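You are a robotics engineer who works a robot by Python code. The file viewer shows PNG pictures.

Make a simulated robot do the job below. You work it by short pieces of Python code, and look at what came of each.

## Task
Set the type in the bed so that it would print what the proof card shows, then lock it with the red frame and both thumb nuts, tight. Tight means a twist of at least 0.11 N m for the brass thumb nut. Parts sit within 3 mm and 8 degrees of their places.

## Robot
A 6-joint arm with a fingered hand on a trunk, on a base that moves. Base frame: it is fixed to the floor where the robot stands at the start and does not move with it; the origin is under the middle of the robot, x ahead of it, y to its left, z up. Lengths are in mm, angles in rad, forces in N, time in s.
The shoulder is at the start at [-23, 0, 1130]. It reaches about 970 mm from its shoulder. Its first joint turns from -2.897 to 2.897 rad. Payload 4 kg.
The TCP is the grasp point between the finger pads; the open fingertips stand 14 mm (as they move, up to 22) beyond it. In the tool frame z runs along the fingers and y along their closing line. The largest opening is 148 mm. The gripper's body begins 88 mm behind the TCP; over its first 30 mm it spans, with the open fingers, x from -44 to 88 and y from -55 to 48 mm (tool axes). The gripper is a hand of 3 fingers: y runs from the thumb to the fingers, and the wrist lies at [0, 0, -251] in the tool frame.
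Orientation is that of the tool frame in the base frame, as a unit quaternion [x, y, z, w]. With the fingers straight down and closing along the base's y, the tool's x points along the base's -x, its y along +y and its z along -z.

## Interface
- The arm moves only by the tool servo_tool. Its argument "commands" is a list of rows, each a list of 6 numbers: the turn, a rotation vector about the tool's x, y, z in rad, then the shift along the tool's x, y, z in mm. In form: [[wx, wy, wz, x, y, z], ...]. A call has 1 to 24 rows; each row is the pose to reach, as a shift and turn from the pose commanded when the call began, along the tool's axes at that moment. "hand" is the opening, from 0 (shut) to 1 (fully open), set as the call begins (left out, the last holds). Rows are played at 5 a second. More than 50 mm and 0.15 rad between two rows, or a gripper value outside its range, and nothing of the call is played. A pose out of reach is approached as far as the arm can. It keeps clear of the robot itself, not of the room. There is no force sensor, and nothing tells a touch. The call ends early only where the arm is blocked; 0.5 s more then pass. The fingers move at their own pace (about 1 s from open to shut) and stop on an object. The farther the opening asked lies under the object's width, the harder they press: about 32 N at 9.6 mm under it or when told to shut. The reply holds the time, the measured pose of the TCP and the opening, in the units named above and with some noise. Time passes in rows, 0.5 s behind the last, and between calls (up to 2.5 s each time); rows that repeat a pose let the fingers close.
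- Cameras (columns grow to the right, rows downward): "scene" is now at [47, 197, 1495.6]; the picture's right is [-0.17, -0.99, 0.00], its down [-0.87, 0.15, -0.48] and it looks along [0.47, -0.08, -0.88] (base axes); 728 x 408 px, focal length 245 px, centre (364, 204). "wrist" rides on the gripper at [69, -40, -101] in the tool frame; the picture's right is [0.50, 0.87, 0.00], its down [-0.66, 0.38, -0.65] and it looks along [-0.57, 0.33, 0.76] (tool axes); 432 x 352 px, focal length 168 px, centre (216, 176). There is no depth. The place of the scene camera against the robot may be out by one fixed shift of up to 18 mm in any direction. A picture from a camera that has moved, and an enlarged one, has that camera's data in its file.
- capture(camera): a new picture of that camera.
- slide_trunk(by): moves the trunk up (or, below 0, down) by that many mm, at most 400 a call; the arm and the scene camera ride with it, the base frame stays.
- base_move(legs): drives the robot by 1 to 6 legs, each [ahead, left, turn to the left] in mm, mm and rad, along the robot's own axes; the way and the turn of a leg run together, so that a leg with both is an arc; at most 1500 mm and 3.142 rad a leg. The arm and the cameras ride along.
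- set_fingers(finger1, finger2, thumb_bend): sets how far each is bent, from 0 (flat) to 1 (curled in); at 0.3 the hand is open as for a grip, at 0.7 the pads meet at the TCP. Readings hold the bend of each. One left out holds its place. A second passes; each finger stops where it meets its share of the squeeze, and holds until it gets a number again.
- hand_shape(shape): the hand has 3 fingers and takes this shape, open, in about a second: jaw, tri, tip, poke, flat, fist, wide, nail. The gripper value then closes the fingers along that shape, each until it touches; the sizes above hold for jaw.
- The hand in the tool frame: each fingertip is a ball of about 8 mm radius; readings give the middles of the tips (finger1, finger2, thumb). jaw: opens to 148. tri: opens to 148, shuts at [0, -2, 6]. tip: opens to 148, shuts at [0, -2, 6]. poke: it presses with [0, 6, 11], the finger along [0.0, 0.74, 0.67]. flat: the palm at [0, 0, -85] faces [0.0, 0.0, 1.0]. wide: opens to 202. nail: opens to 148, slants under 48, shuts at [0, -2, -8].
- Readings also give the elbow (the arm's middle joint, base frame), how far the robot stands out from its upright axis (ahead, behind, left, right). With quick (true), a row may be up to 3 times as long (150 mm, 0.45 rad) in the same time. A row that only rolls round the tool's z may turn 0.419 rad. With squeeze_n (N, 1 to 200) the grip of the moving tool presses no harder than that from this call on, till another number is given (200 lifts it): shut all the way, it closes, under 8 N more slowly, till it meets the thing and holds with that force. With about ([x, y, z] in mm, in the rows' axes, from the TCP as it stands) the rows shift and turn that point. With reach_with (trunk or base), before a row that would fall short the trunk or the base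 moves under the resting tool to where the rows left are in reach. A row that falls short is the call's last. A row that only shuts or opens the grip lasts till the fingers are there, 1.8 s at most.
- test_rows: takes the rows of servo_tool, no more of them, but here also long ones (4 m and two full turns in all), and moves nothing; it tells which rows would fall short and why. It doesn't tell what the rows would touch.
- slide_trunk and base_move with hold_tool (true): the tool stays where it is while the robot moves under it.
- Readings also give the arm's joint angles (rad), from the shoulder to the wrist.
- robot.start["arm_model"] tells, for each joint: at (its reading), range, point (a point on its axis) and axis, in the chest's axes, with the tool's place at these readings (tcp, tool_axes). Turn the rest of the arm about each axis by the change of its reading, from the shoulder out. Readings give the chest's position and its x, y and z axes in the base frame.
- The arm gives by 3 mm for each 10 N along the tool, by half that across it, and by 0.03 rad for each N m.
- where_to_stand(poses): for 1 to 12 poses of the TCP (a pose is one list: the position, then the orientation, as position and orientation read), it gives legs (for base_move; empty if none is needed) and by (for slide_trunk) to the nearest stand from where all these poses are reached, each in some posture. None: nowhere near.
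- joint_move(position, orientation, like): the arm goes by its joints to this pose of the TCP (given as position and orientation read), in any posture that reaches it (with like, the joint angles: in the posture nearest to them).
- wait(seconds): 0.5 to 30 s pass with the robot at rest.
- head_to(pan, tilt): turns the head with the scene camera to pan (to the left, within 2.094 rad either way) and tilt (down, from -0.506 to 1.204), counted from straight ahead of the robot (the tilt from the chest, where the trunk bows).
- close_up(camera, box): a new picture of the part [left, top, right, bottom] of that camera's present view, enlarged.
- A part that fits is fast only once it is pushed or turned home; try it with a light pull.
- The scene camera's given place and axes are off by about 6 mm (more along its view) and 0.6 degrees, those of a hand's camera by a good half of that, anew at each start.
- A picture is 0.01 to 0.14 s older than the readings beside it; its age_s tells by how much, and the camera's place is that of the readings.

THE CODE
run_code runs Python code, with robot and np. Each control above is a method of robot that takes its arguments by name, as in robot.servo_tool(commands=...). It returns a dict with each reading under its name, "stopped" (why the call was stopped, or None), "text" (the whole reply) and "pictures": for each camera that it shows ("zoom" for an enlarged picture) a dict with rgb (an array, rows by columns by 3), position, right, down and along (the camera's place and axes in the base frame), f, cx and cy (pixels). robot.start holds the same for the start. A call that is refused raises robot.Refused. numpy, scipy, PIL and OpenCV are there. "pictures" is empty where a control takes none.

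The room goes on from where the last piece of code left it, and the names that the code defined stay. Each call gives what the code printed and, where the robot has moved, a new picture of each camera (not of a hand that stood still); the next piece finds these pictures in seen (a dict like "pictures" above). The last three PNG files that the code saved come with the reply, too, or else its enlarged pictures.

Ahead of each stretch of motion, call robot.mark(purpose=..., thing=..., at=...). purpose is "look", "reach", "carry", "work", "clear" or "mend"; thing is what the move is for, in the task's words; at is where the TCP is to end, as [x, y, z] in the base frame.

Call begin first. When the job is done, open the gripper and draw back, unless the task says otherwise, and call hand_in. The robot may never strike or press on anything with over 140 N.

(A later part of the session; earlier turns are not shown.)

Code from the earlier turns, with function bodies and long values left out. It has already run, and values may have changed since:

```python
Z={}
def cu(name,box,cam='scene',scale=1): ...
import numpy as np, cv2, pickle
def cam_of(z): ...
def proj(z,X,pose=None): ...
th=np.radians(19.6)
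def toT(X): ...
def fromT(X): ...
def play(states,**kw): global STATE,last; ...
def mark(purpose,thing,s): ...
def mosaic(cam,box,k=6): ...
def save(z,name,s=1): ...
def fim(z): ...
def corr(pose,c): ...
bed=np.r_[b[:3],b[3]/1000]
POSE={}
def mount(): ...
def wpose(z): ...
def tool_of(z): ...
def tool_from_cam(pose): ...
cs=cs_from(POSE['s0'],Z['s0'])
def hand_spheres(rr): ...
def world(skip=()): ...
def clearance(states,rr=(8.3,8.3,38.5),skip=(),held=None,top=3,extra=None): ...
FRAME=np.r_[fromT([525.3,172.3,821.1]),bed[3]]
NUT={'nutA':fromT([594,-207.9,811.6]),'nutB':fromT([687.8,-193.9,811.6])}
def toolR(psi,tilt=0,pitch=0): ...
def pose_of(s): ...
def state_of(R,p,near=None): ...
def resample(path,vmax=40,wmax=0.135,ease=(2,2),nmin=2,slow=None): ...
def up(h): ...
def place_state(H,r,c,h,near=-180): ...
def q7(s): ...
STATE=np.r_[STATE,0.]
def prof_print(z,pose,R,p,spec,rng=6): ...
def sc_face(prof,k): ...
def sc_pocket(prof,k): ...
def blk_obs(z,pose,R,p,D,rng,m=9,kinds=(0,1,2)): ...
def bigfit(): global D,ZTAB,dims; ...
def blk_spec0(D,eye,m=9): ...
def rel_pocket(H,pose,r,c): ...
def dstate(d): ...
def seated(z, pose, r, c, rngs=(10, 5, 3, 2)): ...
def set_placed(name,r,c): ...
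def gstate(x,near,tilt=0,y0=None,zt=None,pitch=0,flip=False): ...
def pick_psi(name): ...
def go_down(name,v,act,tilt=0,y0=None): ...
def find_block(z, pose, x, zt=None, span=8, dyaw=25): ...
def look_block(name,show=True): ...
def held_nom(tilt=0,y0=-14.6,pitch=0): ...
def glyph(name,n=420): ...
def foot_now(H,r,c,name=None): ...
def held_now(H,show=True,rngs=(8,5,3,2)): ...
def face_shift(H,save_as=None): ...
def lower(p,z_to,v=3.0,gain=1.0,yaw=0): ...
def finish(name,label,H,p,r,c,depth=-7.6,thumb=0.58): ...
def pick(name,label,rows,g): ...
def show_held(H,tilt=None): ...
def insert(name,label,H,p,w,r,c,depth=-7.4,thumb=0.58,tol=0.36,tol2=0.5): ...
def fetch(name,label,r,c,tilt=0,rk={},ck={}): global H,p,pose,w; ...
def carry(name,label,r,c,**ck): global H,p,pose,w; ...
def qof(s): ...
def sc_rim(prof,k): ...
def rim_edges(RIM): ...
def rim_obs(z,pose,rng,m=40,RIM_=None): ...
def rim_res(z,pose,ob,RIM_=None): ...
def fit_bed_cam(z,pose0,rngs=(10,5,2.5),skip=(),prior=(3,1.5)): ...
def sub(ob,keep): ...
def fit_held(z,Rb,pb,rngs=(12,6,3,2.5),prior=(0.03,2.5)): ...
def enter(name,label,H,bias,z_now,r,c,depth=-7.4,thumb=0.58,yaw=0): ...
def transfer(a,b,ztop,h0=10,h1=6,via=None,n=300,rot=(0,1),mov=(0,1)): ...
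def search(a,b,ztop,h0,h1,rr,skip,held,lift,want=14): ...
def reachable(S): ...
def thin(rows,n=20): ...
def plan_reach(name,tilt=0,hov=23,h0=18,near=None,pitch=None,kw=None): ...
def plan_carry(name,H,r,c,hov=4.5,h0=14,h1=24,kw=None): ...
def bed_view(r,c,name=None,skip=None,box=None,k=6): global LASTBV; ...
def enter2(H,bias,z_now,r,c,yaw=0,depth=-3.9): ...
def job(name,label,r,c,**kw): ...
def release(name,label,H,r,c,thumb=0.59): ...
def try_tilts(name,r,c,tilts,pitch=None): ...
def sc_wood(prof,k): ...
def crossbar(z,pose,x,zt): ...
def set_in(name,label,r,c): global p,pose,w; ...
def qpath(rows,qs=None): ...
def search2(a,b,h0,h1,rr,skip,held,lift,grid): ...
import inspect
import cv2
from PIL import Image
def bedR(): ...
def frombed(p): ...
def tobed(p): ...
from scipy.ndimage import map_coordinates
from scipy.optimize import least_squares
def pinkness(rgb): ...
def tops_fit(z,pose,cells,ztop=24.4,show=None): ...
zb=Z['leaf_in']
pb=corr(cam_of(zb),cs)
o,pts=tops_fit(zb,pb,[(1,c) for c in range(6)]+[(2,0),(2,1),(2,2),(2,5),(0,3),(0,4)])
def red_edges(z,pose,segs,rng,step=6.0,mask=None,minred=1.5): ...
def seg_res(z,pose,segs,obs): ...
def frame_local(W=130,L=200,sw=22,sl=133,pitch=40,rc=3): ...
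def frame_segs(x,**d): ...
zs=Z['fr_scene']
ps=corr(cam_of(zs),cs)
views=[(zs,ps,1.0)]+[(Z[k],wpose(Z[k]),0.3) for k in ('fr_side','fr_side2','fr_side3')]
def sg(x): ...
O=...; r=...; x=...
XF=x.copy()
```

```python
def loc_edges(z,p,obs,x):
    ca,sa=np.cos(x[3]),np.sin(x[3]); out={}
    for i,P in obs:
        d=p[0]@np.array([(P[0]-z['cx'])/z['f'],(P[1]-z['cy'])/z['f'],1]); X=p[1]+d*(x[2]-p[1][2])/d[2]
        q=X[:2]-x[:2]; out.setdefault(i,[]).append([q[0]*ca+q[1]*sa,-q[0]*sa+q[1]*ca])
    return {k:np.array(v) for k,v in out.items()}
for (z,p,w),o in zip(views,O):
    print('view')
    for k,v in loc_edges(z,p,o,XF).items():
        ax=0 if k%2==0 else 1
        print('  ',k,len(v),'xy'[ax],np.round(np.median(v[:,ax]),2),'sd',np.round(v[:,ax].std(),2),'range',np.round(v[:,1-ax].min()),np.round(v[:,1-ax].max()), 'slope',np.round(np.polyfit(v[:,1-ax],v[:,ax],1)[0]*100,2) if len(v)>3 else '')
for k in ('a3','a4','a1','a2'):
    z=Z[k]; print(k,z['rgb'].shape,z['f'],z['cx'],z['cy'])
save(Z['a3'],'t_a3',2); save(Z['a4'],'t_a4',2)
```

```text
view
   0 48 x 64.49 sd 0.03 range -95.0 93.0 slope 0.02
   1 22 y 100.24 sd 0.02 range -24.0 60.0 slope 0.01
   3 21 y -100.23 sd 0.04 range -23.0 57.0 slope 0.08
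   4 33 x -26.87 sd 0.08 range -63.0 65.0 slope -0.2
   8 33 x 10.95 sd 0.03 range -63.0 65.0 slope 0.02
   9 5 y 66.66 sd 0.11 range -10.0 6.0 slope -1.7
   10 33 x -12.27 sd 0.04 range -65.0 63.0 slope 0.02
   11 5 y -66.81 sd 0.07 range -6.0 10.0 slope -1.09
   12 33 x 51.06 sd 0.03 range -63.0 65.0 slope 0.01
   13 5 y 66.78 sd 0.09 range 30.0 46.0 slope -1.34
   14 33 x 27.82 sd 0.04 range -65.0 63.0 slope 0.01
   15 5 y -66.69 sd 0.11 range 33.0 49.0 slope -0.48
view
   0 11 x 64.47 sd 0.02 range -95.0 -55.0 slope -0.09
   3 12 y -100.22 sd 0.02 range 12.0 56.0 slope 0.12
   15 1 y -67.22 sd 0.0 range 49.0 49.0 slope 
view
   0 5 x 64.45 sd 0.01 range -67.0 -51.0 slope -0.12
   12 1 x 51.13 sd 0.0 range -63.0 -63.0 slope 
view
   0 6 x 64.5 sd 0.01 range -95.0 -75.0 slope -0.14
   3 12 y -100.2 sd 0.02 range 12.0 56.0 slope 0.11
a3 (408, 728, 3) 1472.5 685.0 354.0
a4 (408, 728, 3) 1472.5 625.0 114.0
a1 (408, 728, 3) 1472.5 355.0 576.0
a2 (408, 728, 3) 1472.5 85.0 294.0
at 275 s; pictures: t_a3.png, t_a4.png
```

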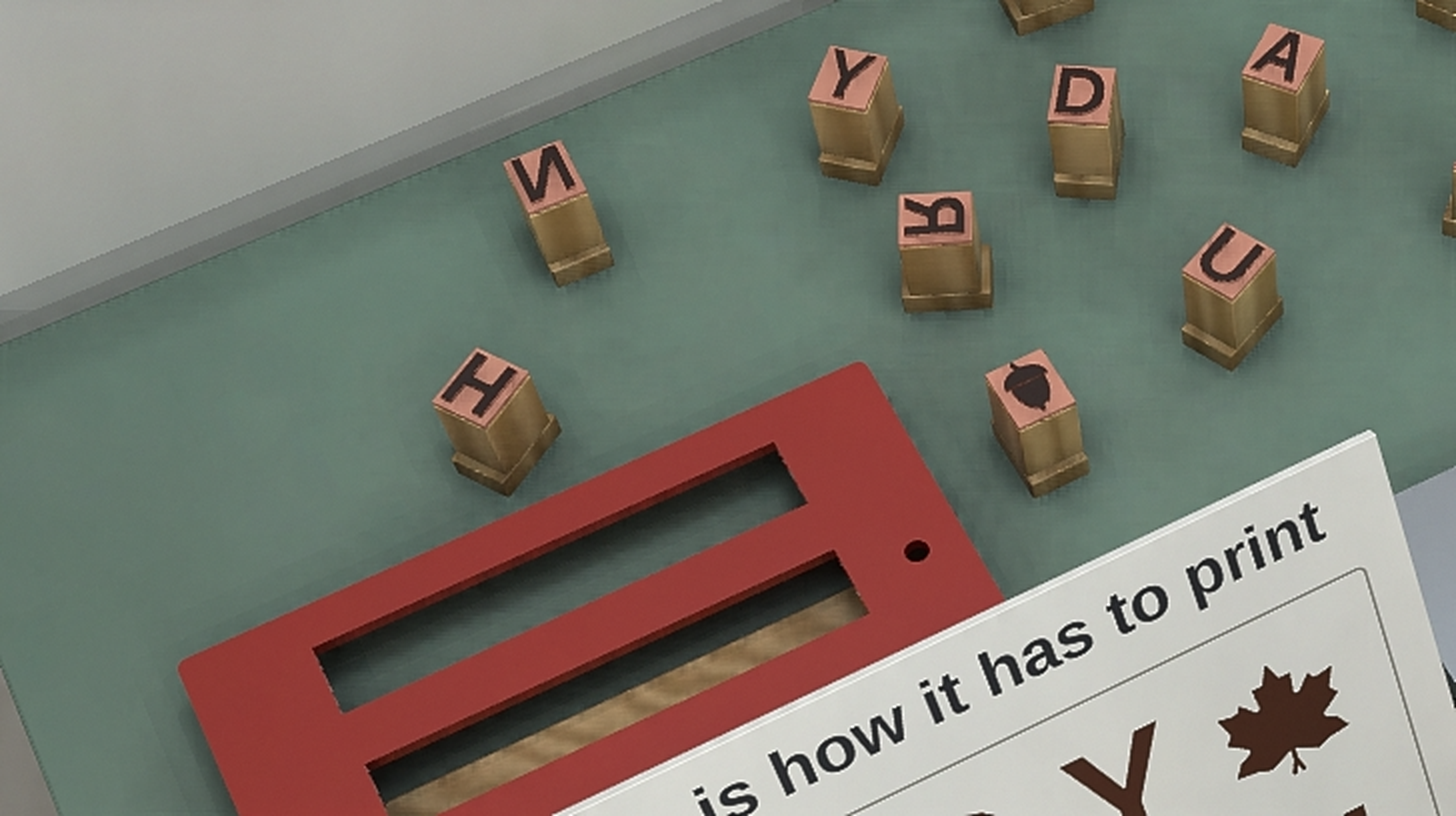

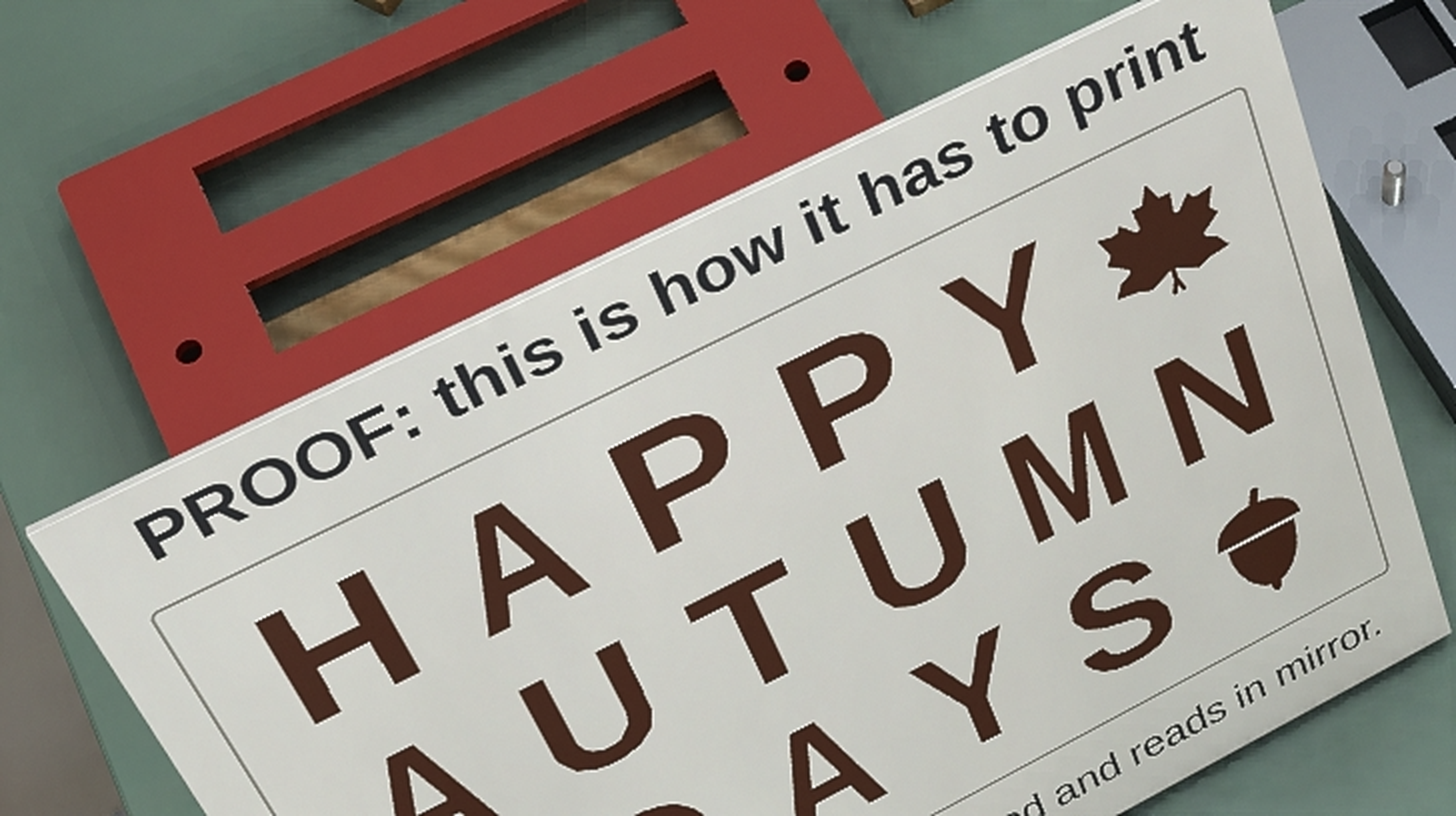

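```python
XF[:2]+= -0.66*np.array([np.cos(XF[3]),np.sin(XF[3])])
def floc(X): 
    q=np.asarray(X)[:2]-XF[:2]; ca,sa=np.cos(XF[3]),np.sin(XF[3]); return np.array([q[0]*ca+q[1]*sa,-q[0]*sa+q[1]*ca,X[2]])
def rayp(z,p,u,v,s=1):
    d=p[0]@np.array([(u/s-z['cx'])/z['f'],(v/s-z['cy'])/z['f'],1]); return p[1],d
z=Z['fr_side']; p=wpose(z); nx=np.array([np.cos(XF[3]),np.sin(XF[3]),0])
for (u,v) in [(35,0),(318,405),(0,5),(295,418)]:
    o_,d=rayp(z,p,u,v,2); t=((np.r_[XF[:2],0]+65.15*nx-o_)@nx)/(d@nx); print('edge',np.round(floc(o_+t*d),1))
for (u,v) in [(258,220),(291,268)]:
    for zz in (799.3,816):
        o_,d=rayp(z,p,u,v,2); print('rest',zz,np.round(floc(o_+d*(zz-o_[2])/d[2]),1))
z=Z['fr_scene']
for (u,v) in [(396,630),(1085,311),(381,634),(411,625),(1071,316),(1100,307)]:
    o_,d=rayp(z,ps,u,v,2); print('hole',np.round(floc(o_+d*(820.64-o_[2])/d[2]),1))
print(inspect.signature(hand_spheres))
np.set_printoptions(precision=1,suppress=True,linewidth=150)
print(hand_spheres((82,82,82)))
print(hand_spheres((20,20,20))[:8])
np.set_printoptions(precision=2,suppress=True,linewidth=150)
W_=world() if not inspect.signature(world).parameters else world(())
print(type(W_)); 
for k in (W_ if isinstance(W_,dict) else W_[:12]):
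    print(k, W_[k] if isinstance(W_,dict) else '')
Image.fromarray(robot.start['pictures']['wrist']['rgb']).resize((864,704),Image.BICUBIC).save('t_start.png')
Image.fromarray(robot.start['pictures']['scene']['rgb']).resize((1456,816),Image.BICUBIC).save('t_start2.png')
```

```text
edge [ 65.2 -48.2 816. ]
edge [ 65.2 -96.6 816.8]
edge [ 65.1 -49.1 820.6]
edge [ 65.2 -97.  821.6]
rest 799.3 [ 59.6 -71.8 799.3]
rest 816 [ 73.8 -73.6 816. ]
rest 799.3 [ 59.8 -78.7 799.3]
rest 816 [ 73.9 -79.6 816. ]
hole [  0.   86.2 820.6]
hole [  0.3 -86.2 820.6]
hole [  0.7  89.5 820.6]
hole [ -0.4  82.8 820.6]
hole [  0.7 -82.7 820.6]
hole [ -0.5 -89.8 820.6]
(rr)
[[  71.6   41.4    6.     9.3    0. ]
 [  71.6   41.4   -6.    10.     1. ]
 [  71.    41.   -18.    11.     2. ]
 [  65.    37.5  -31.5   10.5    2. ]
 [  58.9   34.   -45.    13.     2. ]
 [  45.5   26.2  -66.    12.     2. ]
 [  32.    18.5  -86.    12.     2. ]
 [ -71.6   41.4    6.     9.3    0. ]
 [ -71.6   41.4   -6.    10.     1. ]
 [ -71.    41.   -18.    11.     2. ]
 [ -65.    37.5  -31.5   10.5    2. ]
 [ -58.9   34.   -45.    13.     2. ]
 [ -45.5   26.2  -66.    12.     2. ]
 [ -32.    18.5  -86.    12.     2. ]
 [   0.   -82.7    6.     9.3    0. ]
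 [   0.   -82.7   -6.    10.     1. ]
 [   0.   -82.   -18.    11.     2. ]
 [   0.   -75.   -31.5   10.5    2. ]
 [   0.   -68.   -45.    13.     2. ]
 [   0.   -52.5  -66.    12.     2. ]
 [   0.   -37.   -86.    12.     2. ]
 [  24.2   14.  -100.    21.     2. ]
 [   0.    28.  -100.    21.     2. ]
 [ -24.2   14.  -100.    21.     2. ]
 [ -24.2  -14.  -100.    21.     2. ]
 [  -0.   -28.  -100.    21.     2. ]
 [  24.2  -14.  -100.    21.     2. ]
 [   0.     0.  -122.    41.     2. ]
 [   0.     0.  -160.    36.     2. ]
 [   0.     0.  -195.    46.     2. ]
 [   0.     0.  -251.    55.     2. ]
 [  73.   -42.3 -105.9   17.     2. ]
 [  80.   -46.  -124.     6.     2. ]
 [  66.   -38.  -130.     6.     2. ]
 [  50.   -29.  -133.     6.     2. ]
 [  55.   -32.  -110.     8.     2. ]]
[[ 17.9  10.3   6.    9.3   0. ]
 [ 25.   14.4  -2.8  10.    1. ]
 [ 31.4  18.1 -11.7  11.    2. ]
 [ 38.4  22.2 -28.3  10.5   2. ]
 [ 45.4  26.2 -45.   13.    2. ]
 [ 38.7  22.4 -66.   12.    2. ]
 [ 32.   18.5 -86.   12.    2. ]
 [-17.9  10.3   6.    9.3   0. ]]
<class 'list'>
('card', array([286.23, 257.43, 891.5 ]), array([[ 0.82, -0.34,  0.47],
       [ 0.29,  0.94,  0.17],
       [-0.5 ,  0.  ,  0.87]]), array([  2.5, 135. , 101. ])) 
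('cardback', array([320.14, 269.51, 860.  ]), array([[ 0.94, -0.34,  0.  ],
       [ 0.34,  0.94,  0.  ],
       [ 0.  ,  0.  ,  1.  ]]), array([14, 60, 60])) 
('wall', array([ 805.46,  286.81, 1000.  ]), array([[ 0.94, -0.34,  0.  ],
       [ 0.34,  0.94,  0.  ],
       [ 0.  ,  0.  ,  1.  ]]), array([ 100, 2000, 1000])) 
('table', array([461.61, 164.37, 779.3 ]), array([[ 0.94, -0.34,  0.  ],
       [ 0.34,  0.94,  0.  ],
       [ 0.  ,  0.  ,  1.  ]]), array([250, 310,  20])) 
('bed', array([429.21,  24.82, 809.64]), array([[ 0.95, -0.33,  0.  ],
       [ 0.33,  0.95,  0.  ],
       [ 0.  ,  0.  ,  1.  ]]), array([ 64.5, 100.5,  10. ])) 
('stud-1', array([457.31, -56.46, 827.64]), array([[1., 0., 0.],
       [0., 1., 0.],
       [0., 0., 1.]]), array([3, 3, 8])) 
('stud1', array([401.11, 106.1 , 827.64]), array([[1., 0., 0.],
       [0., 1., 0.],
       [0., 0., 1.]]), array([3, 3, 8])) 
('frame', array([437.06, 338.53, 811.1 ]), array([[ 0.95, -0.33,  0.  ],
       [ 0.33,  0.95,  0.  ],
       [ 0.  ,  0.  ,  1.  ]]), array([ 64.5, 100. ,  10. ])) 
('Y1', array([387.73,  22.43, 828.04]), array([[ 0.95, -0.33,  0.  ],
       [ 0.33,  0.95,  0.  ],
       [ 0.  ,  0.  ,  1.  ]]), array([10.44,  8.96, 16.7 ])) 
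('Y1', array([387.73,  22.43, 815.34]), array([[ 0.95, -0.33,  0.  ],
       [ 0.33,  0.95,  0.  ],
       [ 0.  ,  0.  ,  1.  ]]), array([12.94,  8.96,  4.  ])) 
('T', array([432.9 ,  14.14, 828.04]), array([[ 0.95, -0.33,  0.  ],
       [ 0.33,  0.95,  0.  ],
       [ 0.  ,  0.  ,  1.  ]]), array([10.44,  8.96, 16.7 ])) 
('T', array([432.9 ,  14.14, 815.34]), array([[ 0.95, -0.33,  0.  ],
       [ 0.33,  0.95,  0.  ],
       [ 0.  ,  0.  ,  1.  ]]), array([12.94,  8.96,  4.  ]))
at 275 s; pictures: t_start.png, t_start2.png
```

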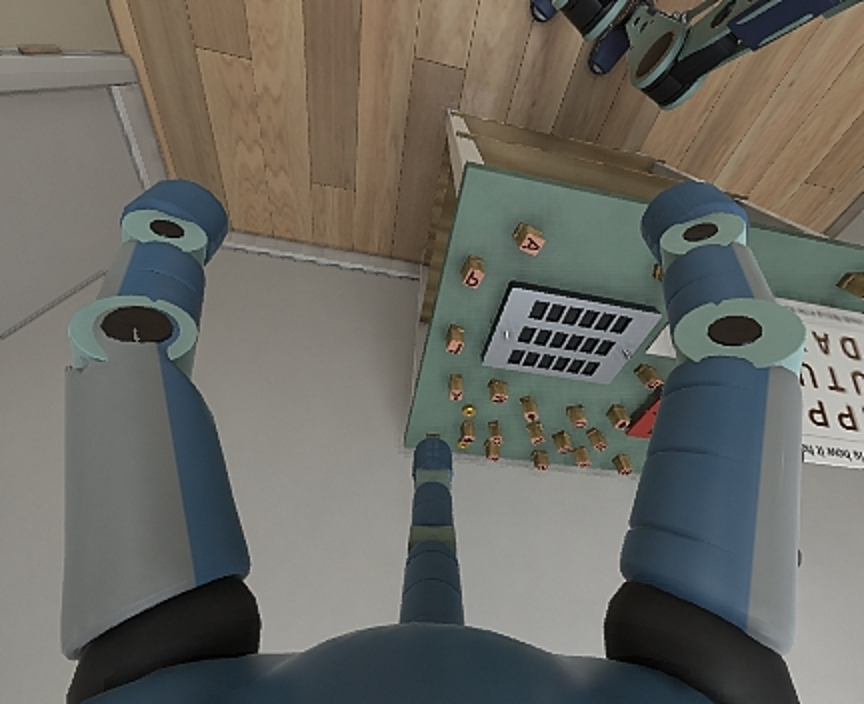

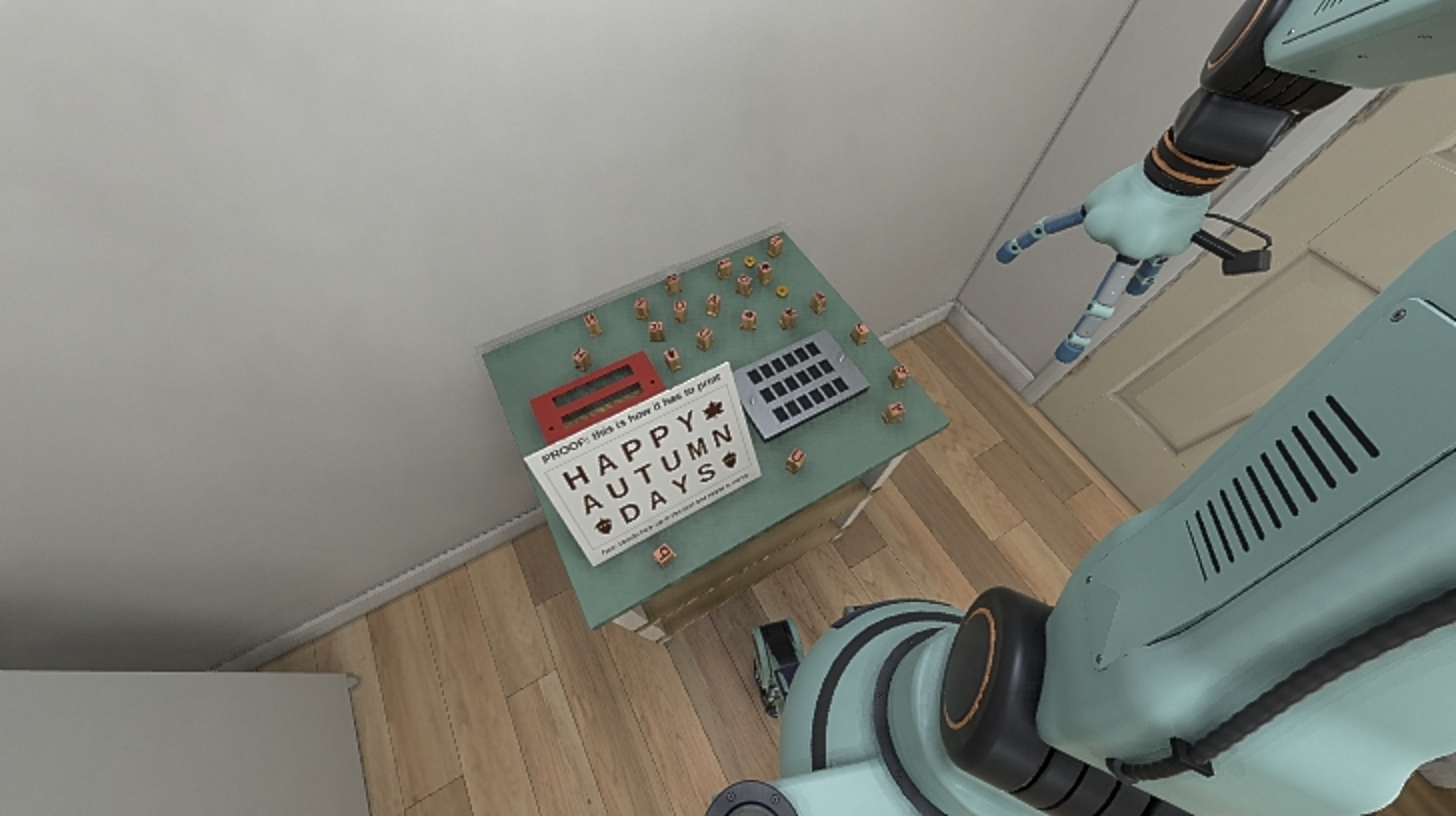

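```python
_hs0=hand_spheres
def hand_spheres(rr):
    S=_hs0(tuple(min(r,82) for r in rr)).copy()
    for j,r in enumerate(rr):
        if r>82:
            a=np.arcsin((r-37)/102.7)-np.arcsin(45/102.7)
            blk=S[7*j:7*j+7]; rad=np.linalg.norm(blk[:,:2],axis=1); u=blk[:,:2]/rad[:,None]
            dr=rad-37; dz=blk[:,2]+86
            r2=37+dr*np.cos(a)+dz*np.sin(a); z2=-86-dr*np.sin(a)+dz*np.cos(a)
            blk[:,:2]=u*r2[:,None]; blk[:,2]=z2
    return S
print(hand_spheres((109,109,109))[[0,14]], hand_spheres((97,97,97))[[0,14]])
XF[2]=820.8
FRAME[:]=[XF[0],XF[1],XF[2],XF[3]]
fT=toT(XF[:3]); fyaw=np.degrees(XF[3])-19.6
print(fT,fyaw, th if 'th' in globals() else None)
gF=np.array([fT[0]+24.3,fT[1],813.5,-180+fyaw,0,0])
hovF=gF+np.array([0,0,36,0,0,0])
REL=(16,16,31)
best=[]
for zt in (875,885):
  for via in [(0,0,0),(30,-20,0),(45,-40,0),(60,-60,0)]:
    P=transfer(STATE,hovF,zt,h0=18,h1=1,via=via)
    rows=resample(P)
    print(zt,via,len(rows),clearance(P[::4],rr=REL,skip=('leaf','Y2','N'),top=3))
print(clearance([hovF,gF],rr=(109,109,109),top=5))
print(clearance([gF],rr=(97,97,97),top=5))
print(reachable([hovF,gF]))
```

```text
[[  94.88   54.78  -13.29    9.3     0.  ]
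 [   0.   -109.56  -13.29    9.3     0.  ]] [[ 84.56  48.82  -3.08   9.3    0.  ]
 [  0.   -97.64  -3.08   9.3    0.  ]]
[525.68 172.34 820.8 ] 0.048795800122729105 0.3420845333908886
875 (0, 0, 0) 10 [(5.7, 'card', 4, 31), (6.8, 'M', 0, 14), (10.7, 'P2', 0, 8)]
875 (30, -20, 0) 10 [(5.7, 'card', 3, 31), (6.8, 'M', 0, 14), (10.7, 'P2', 0, 8)]
875 (45, -40, 0) 10 [(5.7, 'card', 3, 31), (6.8, 'M', 0, 14), (10.7, 'P2', 0, 8)]
875 (60, -60, 0) 11 [(5.7, 'card', 3, 31), (6.8, 'M', 0, 14), (10.7, 'P2', 0, 8)]
885 (0, 0, 0) 10 [(5.7, 'card', 4, 31), (6.8, 'M', 0, 14), (10.7, 'P2', 0, 8)]
885 (30, -20, 0) 10 [(5.7, 'card', 3, 31), (6.8, 'M', 0, 14), (10.7, 'P2', 0, 8)]
885 (45, -40, 0) 11 [(5.7, 'card', 3, 31), (6.8, 'M', 0, 14), (10.7, 'P2', 0, 8)]
885 (60, -60, 0) 11 [(5.7, 'card', 3, 31), (6.8, 'M', 0, 14), (10.7, 'P2', 0, 8)]
[(6.5, 'frame', 1, 7), (18.2, 'table', 1, 0), (18.8, 'R', 1, 7), (25.1, 'cardback', 0, 14), (69.8, 'card', 0, 16)]
[(-0.7, 'frame', 0, 7), (8.0, 'table', 0, 0), (30.1, 'R', 0, 7), (37.0, 'cardback', 0, 14), (97.2, 'card', 0, 32)]
every row is in reach
at 275 s; pictures: scene, wrist
```

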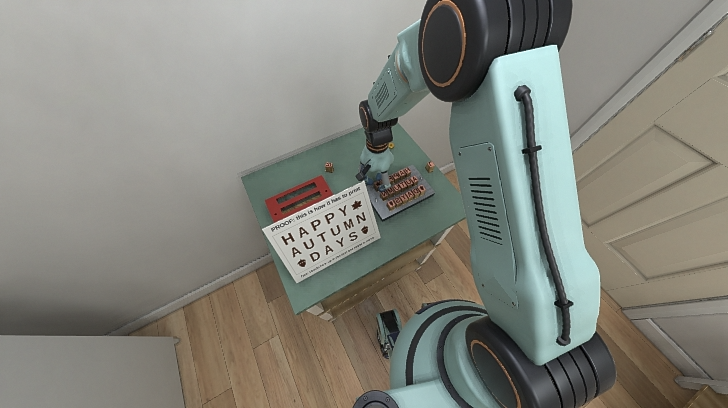

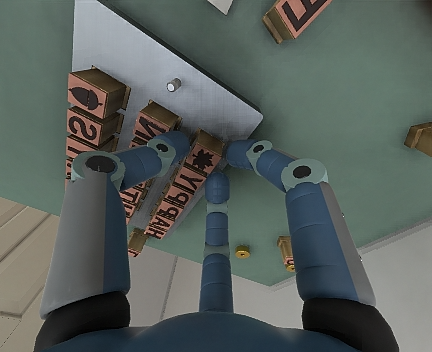

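```python
P=transfer(STATE,hovF,880,h0=18,h1=1,via=(45,-40,0))
rows=resample(P)
mark('reach','red frame',gF)
r=play(rows)
r=robot.hand_shape(shape='wide')
print(r['fingertips'],r['finger_gap'],r['bend'],r['position'])
zw=mosaic('wrist',[0,0,432,352],2); Z['fh']=zw; POSE['fh']=wpose(zw)
save(zw,'fh',1)
zs=cu('fh_s',[250,130,370,230],'scene',2)
```

```text
[[91.4, 52.8, -8.6], [-92.4, 52.9, -8.4], [0.4, -100.6, -6.0]] 161.9 [0.08, 0.08, 0.34] [458.8, 348.5, 850.6]
fh_s 4.08 times; it has an f, cx and cy of its own 1001.3 584.3 301.9
at 279 s; pictures: scene, wrist, fh.png, fh_s.png
```

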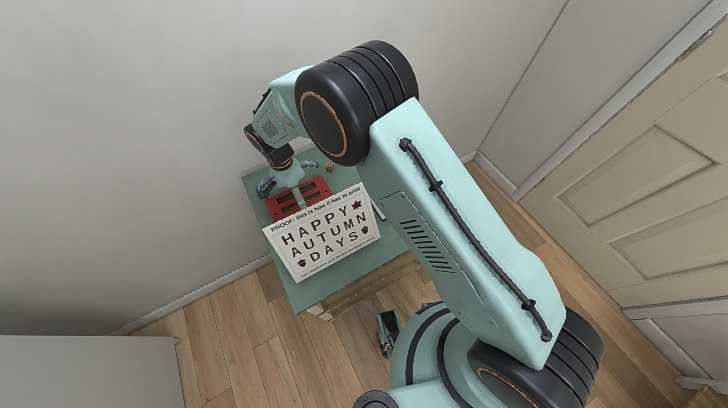

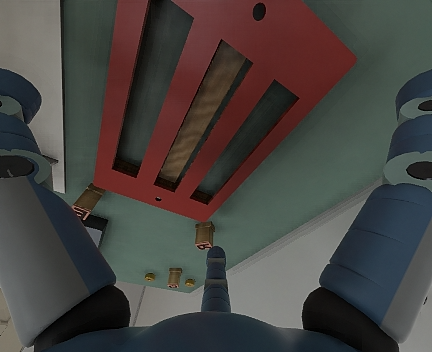

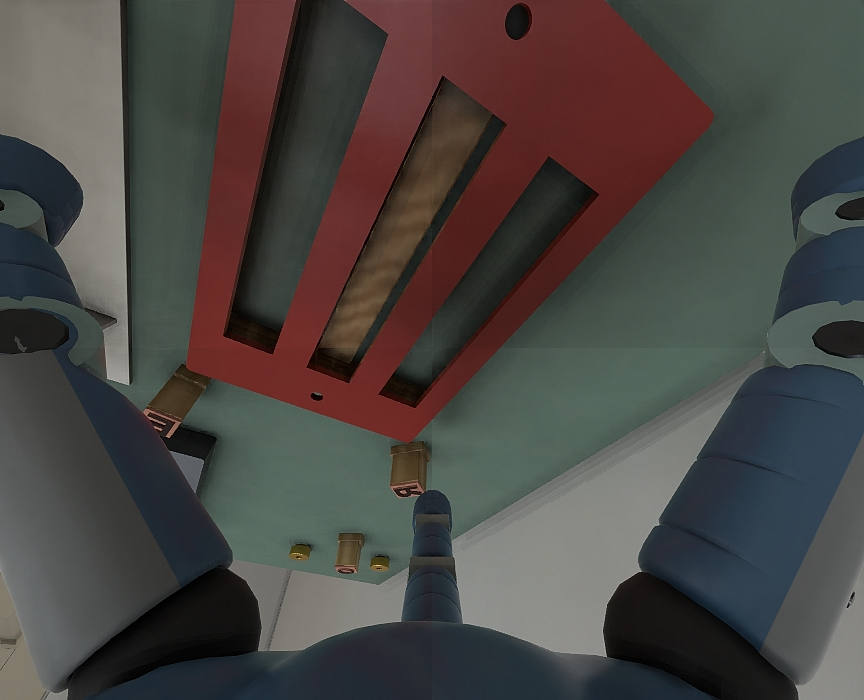

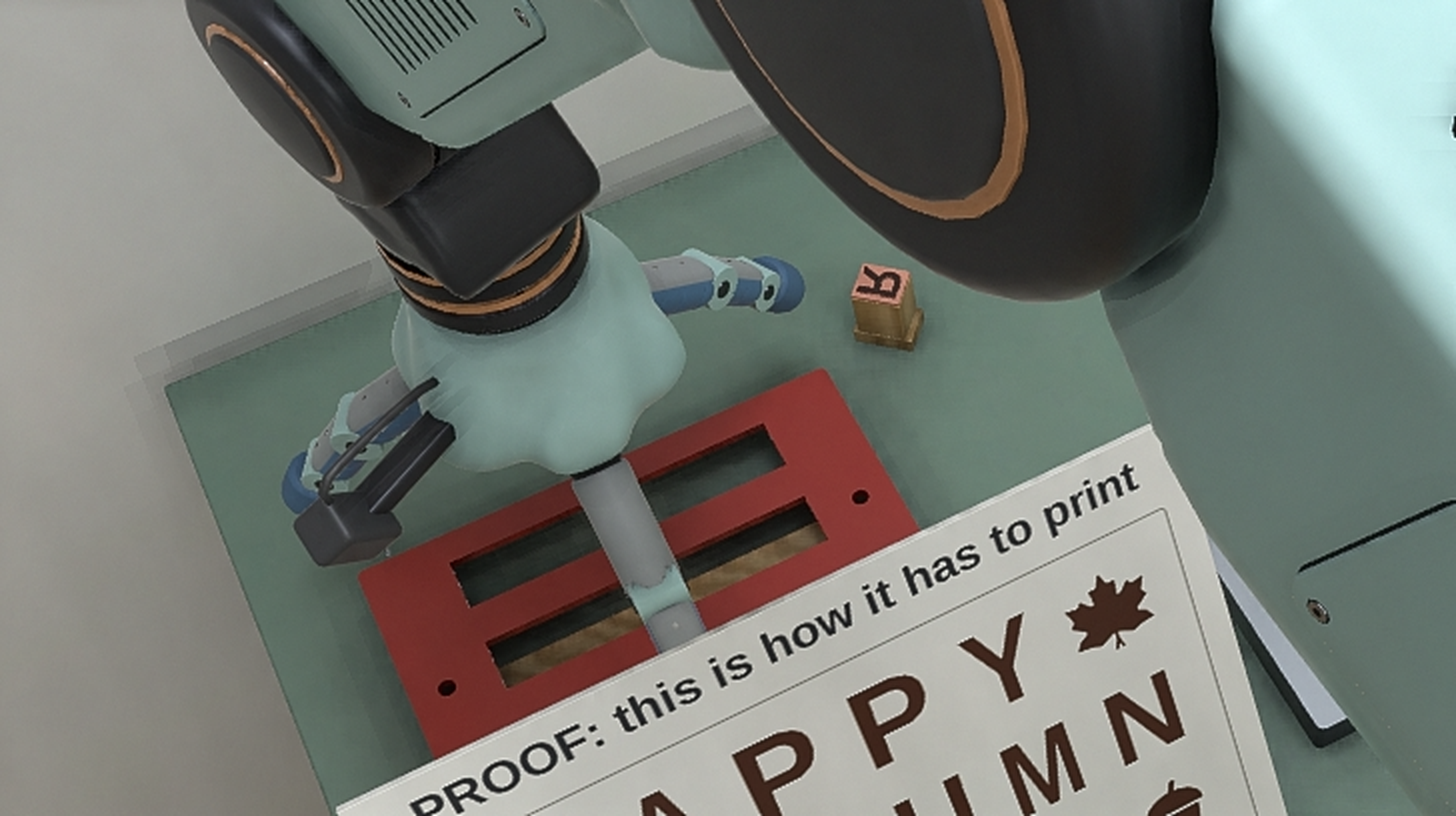

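```python
from scipy.spatial.transform import Rotation as Rot
r=robot.capture(camera='wrist'); print({k:r[k] for k in r if k in('fingertips','finger_gap','bend','position','shape')})
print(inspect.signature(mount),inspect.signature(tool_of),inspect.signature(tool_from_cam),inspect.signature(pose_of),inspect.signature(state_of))
MNT=mount(); print(MNT)
FD=dict(W=130.,L=200.,sw=23.1,sl=133.2,pitch=40.)
def fsegs(Rf,pf,d=None):
    S=frame_local(**(d or FD)); S=np.concatenate([S,np.zeros(S.shape[:2]+(1,))],2)@Rf.T+pf
    return [(s[0],s[1]) for s in S]
def fit_frame(z,pose,Rf,pf,rngs=(12,6,3),free=False,step=3.0,show=None):
    d0=np.array([FD[k] for k in ('W','L','sw','sl')])
    def model(x):
        d=dict(FD)
        if free: d.update(dict(zip(('W','L','sw','sl'),d0+x[6:10])))
        return fsegs(Rot.from_rotvec(np.radians(x[3:6])).as_matrix()@Rf,pf+x[:3],d)
    x=np.zeros(10 if free else 6)
    for rng in rngs:
        obs=red_edges(z,pose,model(x),rng,step=step)
        r=least_squares(lambda x: seg_res(z,pose,model(x),obs),x,loss='cauchy',f_scale=max(0.3,rng/10)); x=r.x
    e=seg_res(z,pose,model(x),obs)
    if show:
        im=z['rgb'].copy()
        for (i,P),ee in zip(obs,e): cv2.circle(im,(int(P[0]),int(P[1])),1,(0,255,0) if abs(ee)<0.7 else (255,255,0),-1)
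        Image.fromarray(im).save(show+'.png')
    return Rot.from_rotvec(np.radians(x[3:6])).as_matrix()@Rf,pf+x[:3],x,len(obs),np.median(np.abs(e))
zw=mosaic('wrist',[0,0,432,264],4); Z['fh']=zw; POSE['fh']=wpose(zw); print(zw['rgb'].shape)
Rf0=Rot.from_rotvec([0,0,XF[3]]).as_matrix()
Rf,pf,x,n,e=fit_frame(zw,POSE['fh'],Rf0,XF[:3].copy(),rngs=(24,10,5,3),free=True,show='ffit')
print(x,n,e,toT(pf))
```

```text
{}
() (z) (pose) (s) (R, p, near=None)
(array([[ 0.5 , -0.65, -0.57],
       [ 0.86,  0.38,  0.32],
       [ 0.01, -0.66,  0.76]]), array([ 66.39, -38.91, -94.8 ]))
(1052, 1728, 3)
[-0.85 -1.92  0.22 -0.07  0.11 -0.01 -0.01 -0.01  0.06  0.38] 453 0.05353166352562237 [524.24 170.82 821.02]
at 279 s; pictures: ffit.png
```

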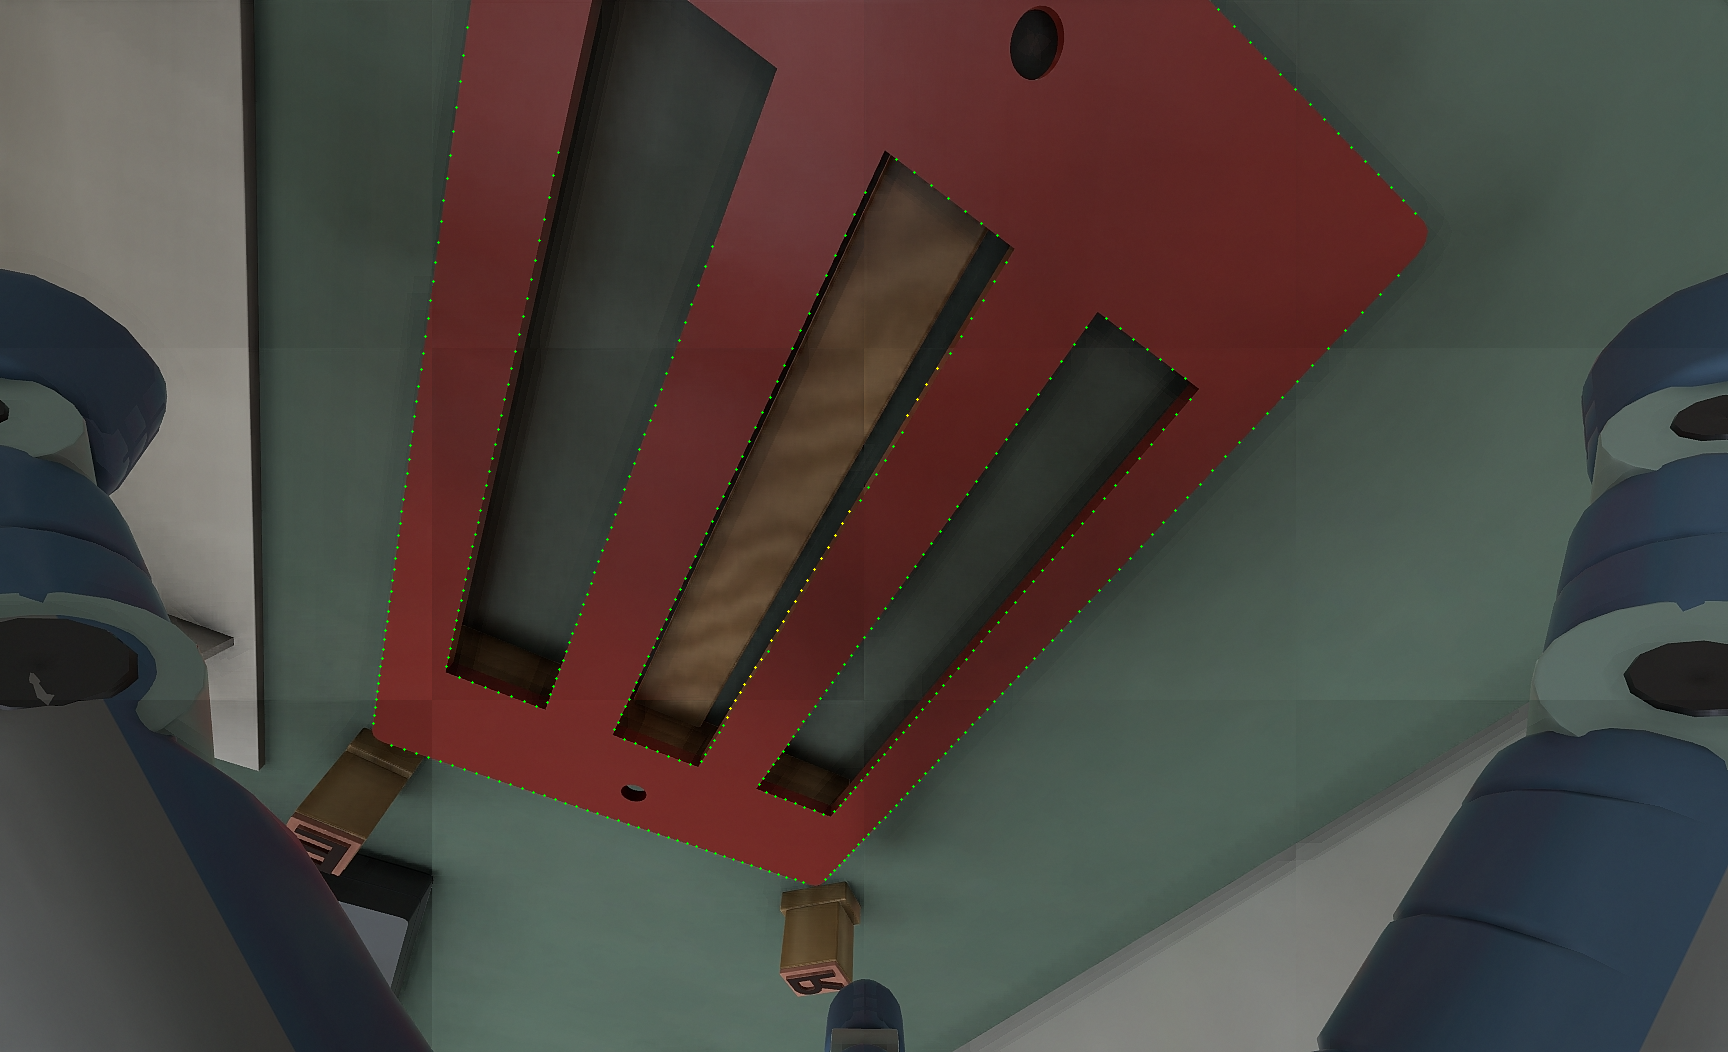

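```python
FD.update(sw=23.15,sl=133.5)
def frame_in_tool(z,Rt0,pt0,rngs=(16,8,4,3),show=None):
    # pose = camera in tool frame
    R_,p_,x,n,e=fit_frame(z,MNT,Rt0,pt0,rngs=rngs,show=show)
    return R_,p_,n,e
Rc,pc=POSE['fh']; Rtool=Rc@MNT[0].T; ptool=pc-Rtool@MNT[1]
HF=(Rtool.T@Rf,Rtool.T@(pf-ptool)); print(HF)
Rcmd,pcmd=pose_of(STATE)
pf_cmd=Rcmd@HF[1]+pcmd; Rf_cmd=Rcmd@HF[0]
yawf=np.degrees(np.arctan2(Rf_cmd[1,0],Rf_cmd[0,0]))-19.6
fT=toT(pf_cmd); print(fT,yawf)
gF=np.array([fT[0]+24.3,fT[1],fT[2]-7.3,-180+yawf,0,0])
print(STATE,gF)
P=np.linspace(STATE,gF,60)
P[:,:2]=STATE[:2]+np.minimum(1,np.linspace(0,2,60))[:,None]*(gF[:2]-STATE[:2])
rows=resample(P,vmax=12)
mark('reach','red frame',gF)
r=play(rows)
print(len(rows),r['fingertips'],r['finger_gap'],r['bend'])
r=play([STATE]*4,hand=0.84,squeeze_n=30)
print(r['fingertips'],r['finger_gap'],r['bend'],r['position'])
zw=mosaic('wrist',[0,0,432,264],4); Z['fg']=zw
Rcmd,pcmd=pose_of(STATE)
HF=frame_in_tool(zw,Rcmd.T@Rf_cmd,Rcmd.T@(pf_cmd-pcmd),rngs=(30,14,6,3),show='ffit'); print(HF)
zs=cu('fg_s',[250,130,370,230],'scene',2)
```

```text
(array([[ 0.,  1., -0.],
       [ 1., -0., -0.],
       [-0., -0., -1.]]), array([ -2.52, -23.79,  28.18]))
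[526.2  169.8  821.32] 0.0791732316337388
[ 549.98  172.34  849.5  -179.95    0.      0.  ] [ 550.5   169.8   814.02 -179.92    0.      0.  ]
5 [[95.3, 54.9, -11.9], [-95.3, 54.3, -11.0], [-1.0, -109.5, -13.9]] 201.5 [0.05, 0.05, 0.0]
[[79.3, 46.8, -0.3], [-79.3, 46.9, 0.2], [-0.1, -97.9, -4.1]] 174.7 [0.22, 0.22, 0.11] [461.0, 345.0, 813.6]
(array([[-0.19,  0.85, -0.5 ],
       [ 0.98,  0.22,  0.01],
       [ 0.12, -0.48, -0.87]]), array([ 27.26,  21.71, -60.96]), 22, np.float64(0.02010714633505075))
fg_s 4.08 times; it has an f, cx and cy of its own 1001.3 584.3 301.9
at 282 s; pictures: scene, wrist, ffit.png, fg_s.png
```

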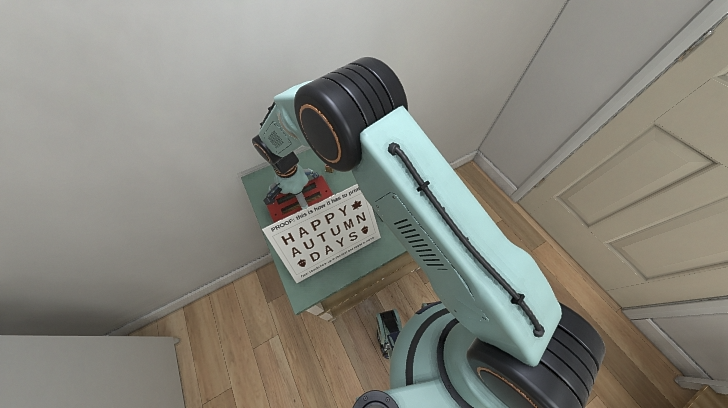

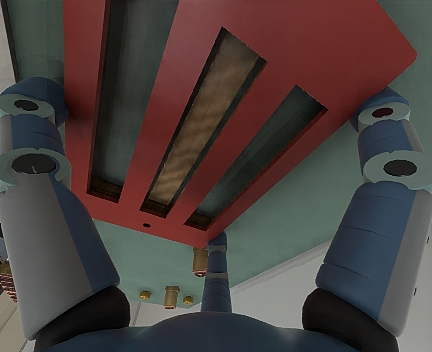

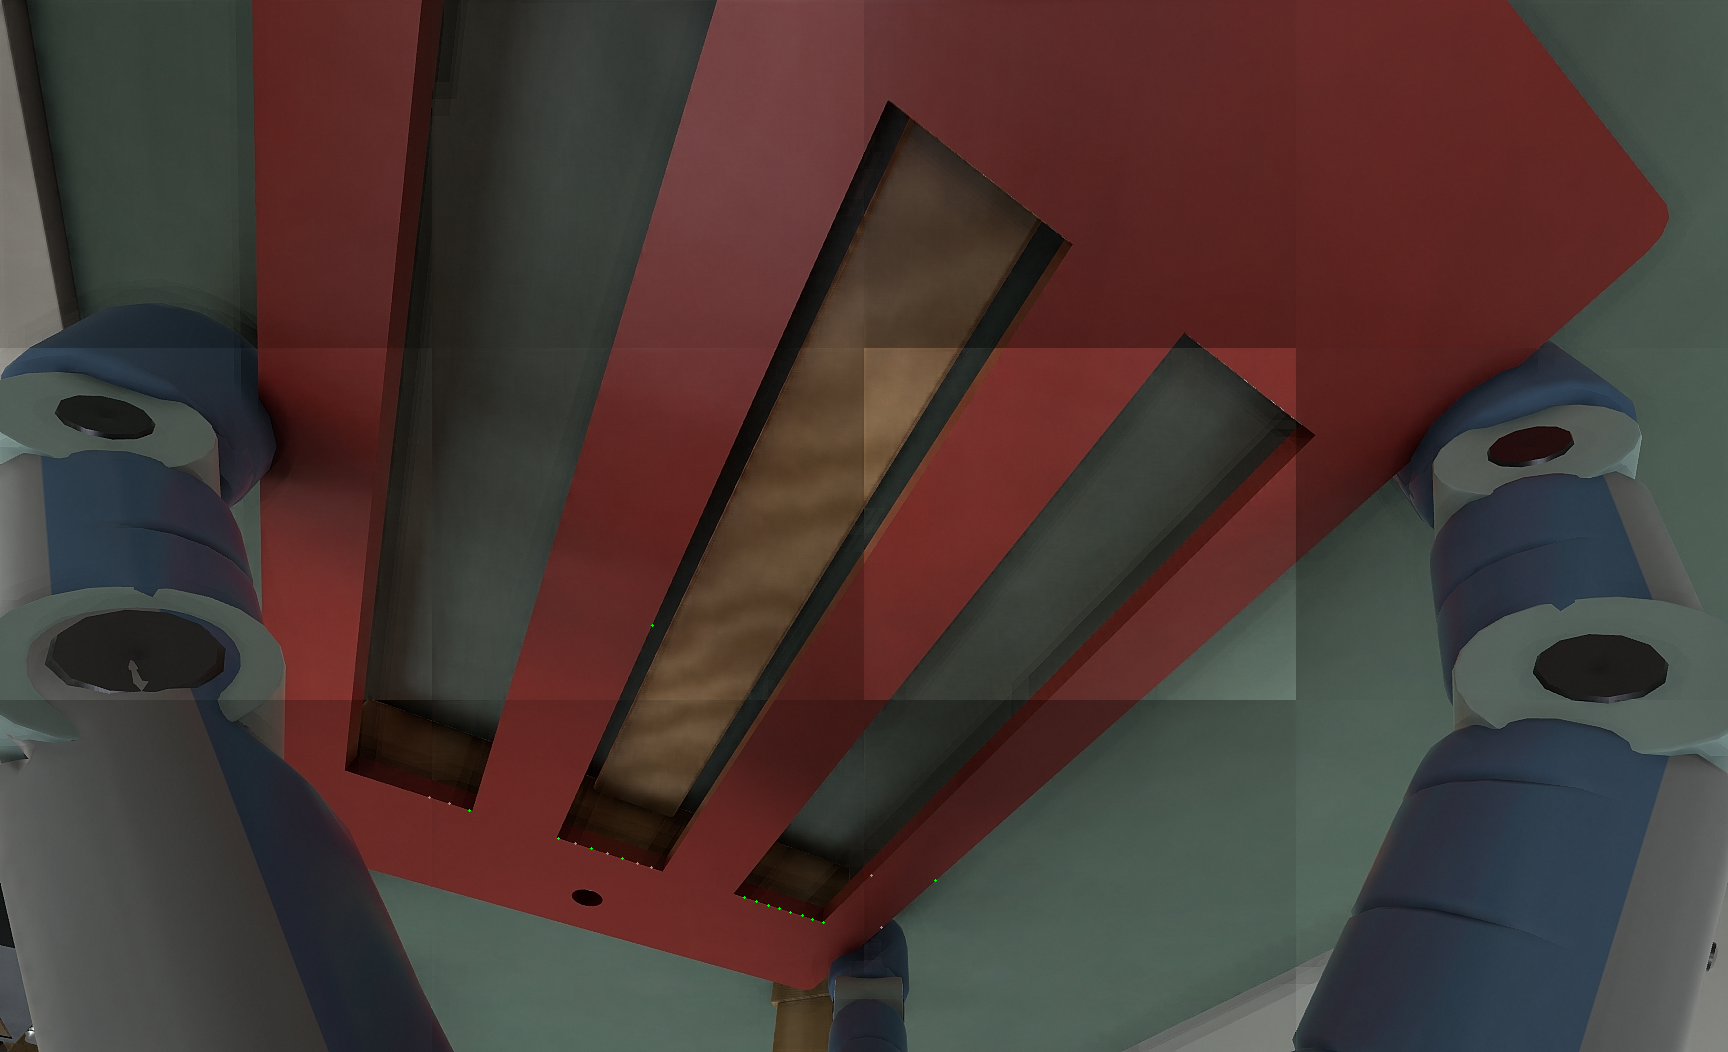

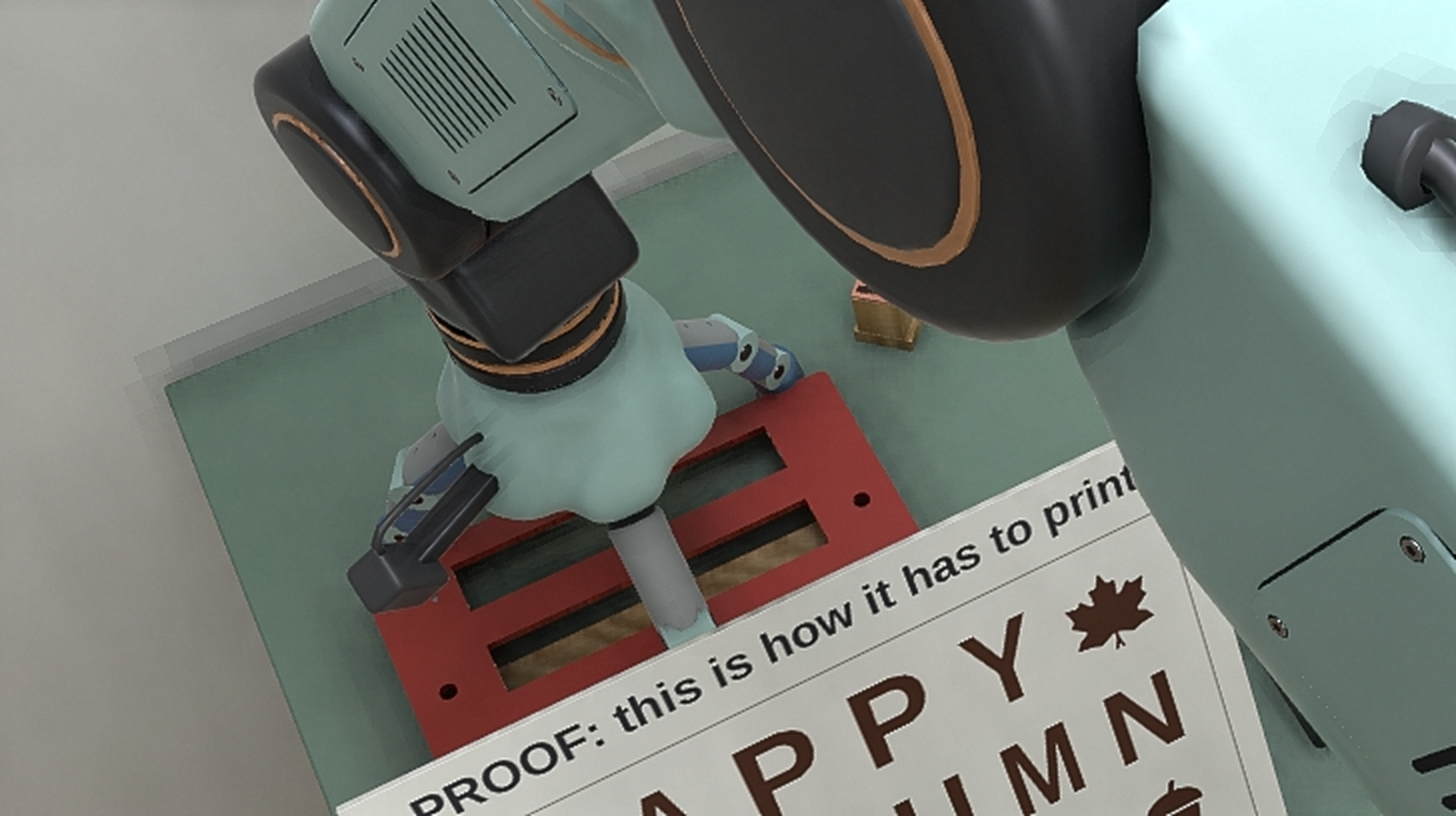

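```python
def cam_cmd(s=None):
    Rc,pc=pose_of(STATE if s is None else s); return (Rc@MNT[0],pc+Rc@MNT[1])
def frame_in_tool(z,HF0,rngs=(16,8,4,3),show=None):
    Rc,pc=pose_of(STATE)
    R_,p_,x,n,e=fit_frame(z,cam_cmd(),Rc@HF0[0],pc+Rc@HF0[1],rngs=rngs,show=show)
    print(' frame in tool',np.round(Rc.T@(p_-pc),2),'moved',np.round(x,2),'n',n,'e %.2f'%e)
    return Rc.T@R_,Rc.T@(p_-pc)
HF=frame_in_tool(Z['fg'],(Rcmd.T@Rf_cmd,Rcmd.T@(pf_cmd-pcmd)),rngs=(30,14,6,3),show='ffit')
def frame_state(HF,h,dxy=(0,0),dyaw=0):
    # state that puts the frame's underside h above the bed top
    Rw=Rot.from_rotvec([0,0,bed[3]+np.radians(dyaw)]).as_matrix(); pw=frombed([dxy[0],dxy[1],h+5.0])
    Rt=Rw@HF[0].T; return np.array(state_of(Rt,pw-Rt@HF[1],near=-180))
print(frame_state(HF,30))
def frame_clear(states,HF,skip=('frame',)):
    g=np.array([[x,y,z] for x in np.linspace(-65,65,27) for y in np.linspace(-100,100,41) for z in (-5,0)])
    Wd=[w for w in world() if w[0] not in skip]; best={}
    for i,s in enumerate(states):
        Rc,pc=pose_of(s); X=(g@HF[0].T+HF[1])@Rc.T+pc
        for n,c,Rb,h in Wd:
            q=np.abs((X-c)@Rb)-h; d=(np.linalg.norm(np.maximum(q,0),axis=1)+np.minimum(q.max(1),0)).min()
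            if d<best.get(n,(1e9,))[0]: best[n]=(round(float(d),1),i)
    return sorted([(v[0],k,v[1]) for k,v in best.items()])[:5]
sB=frame_state(HF,30)
s1=STATE+np.array([0,0,30,0,0,0])
for via in [(40,-90,0),(60,-110,0),(70,-130,0)]:
    P=transfer(s1,sB,868,h0=3,h1=6,via=via)
    print(via,len(resample(P,vmax=30)),frame_clear(P[::6],HF)[:3],clearance(P[::6],rr=(92,92,98),skip=('frame',),top=3))
```

```text
frame in tool [  1.53 -26.39  -7.89] moved [-2.47  0.7   0.59  0.05 -0.13  0.13] n 386 e 0.08
[ 439.   -122.45  846.61 -180.66   -0.12    0.31]
Traceback (most recent call last):
  File "code119", line 27, in <module>
    print(via,len(resample(P,vmax=30)),frame_clear(P[::6],HF)[:3],clearance(P[::6],rr=(92,92,98),skip=('frame',),top=3))
                                                                  ~~~~~~~~~^^^^^^^^^^^^^^^^^^^^^^^^^^^^^^^^^^^^^^^^^^^^
  File "code115", line 3, in hand_spheres
    S=_hs0(tuple(min(r,82) for r in rr)).copy()
      ~~~~^^^^^^^^^^^^^^^^^^^^^^^^^^^^^^
KeyError: 0
at 282 s; pictures: ffit.png
```

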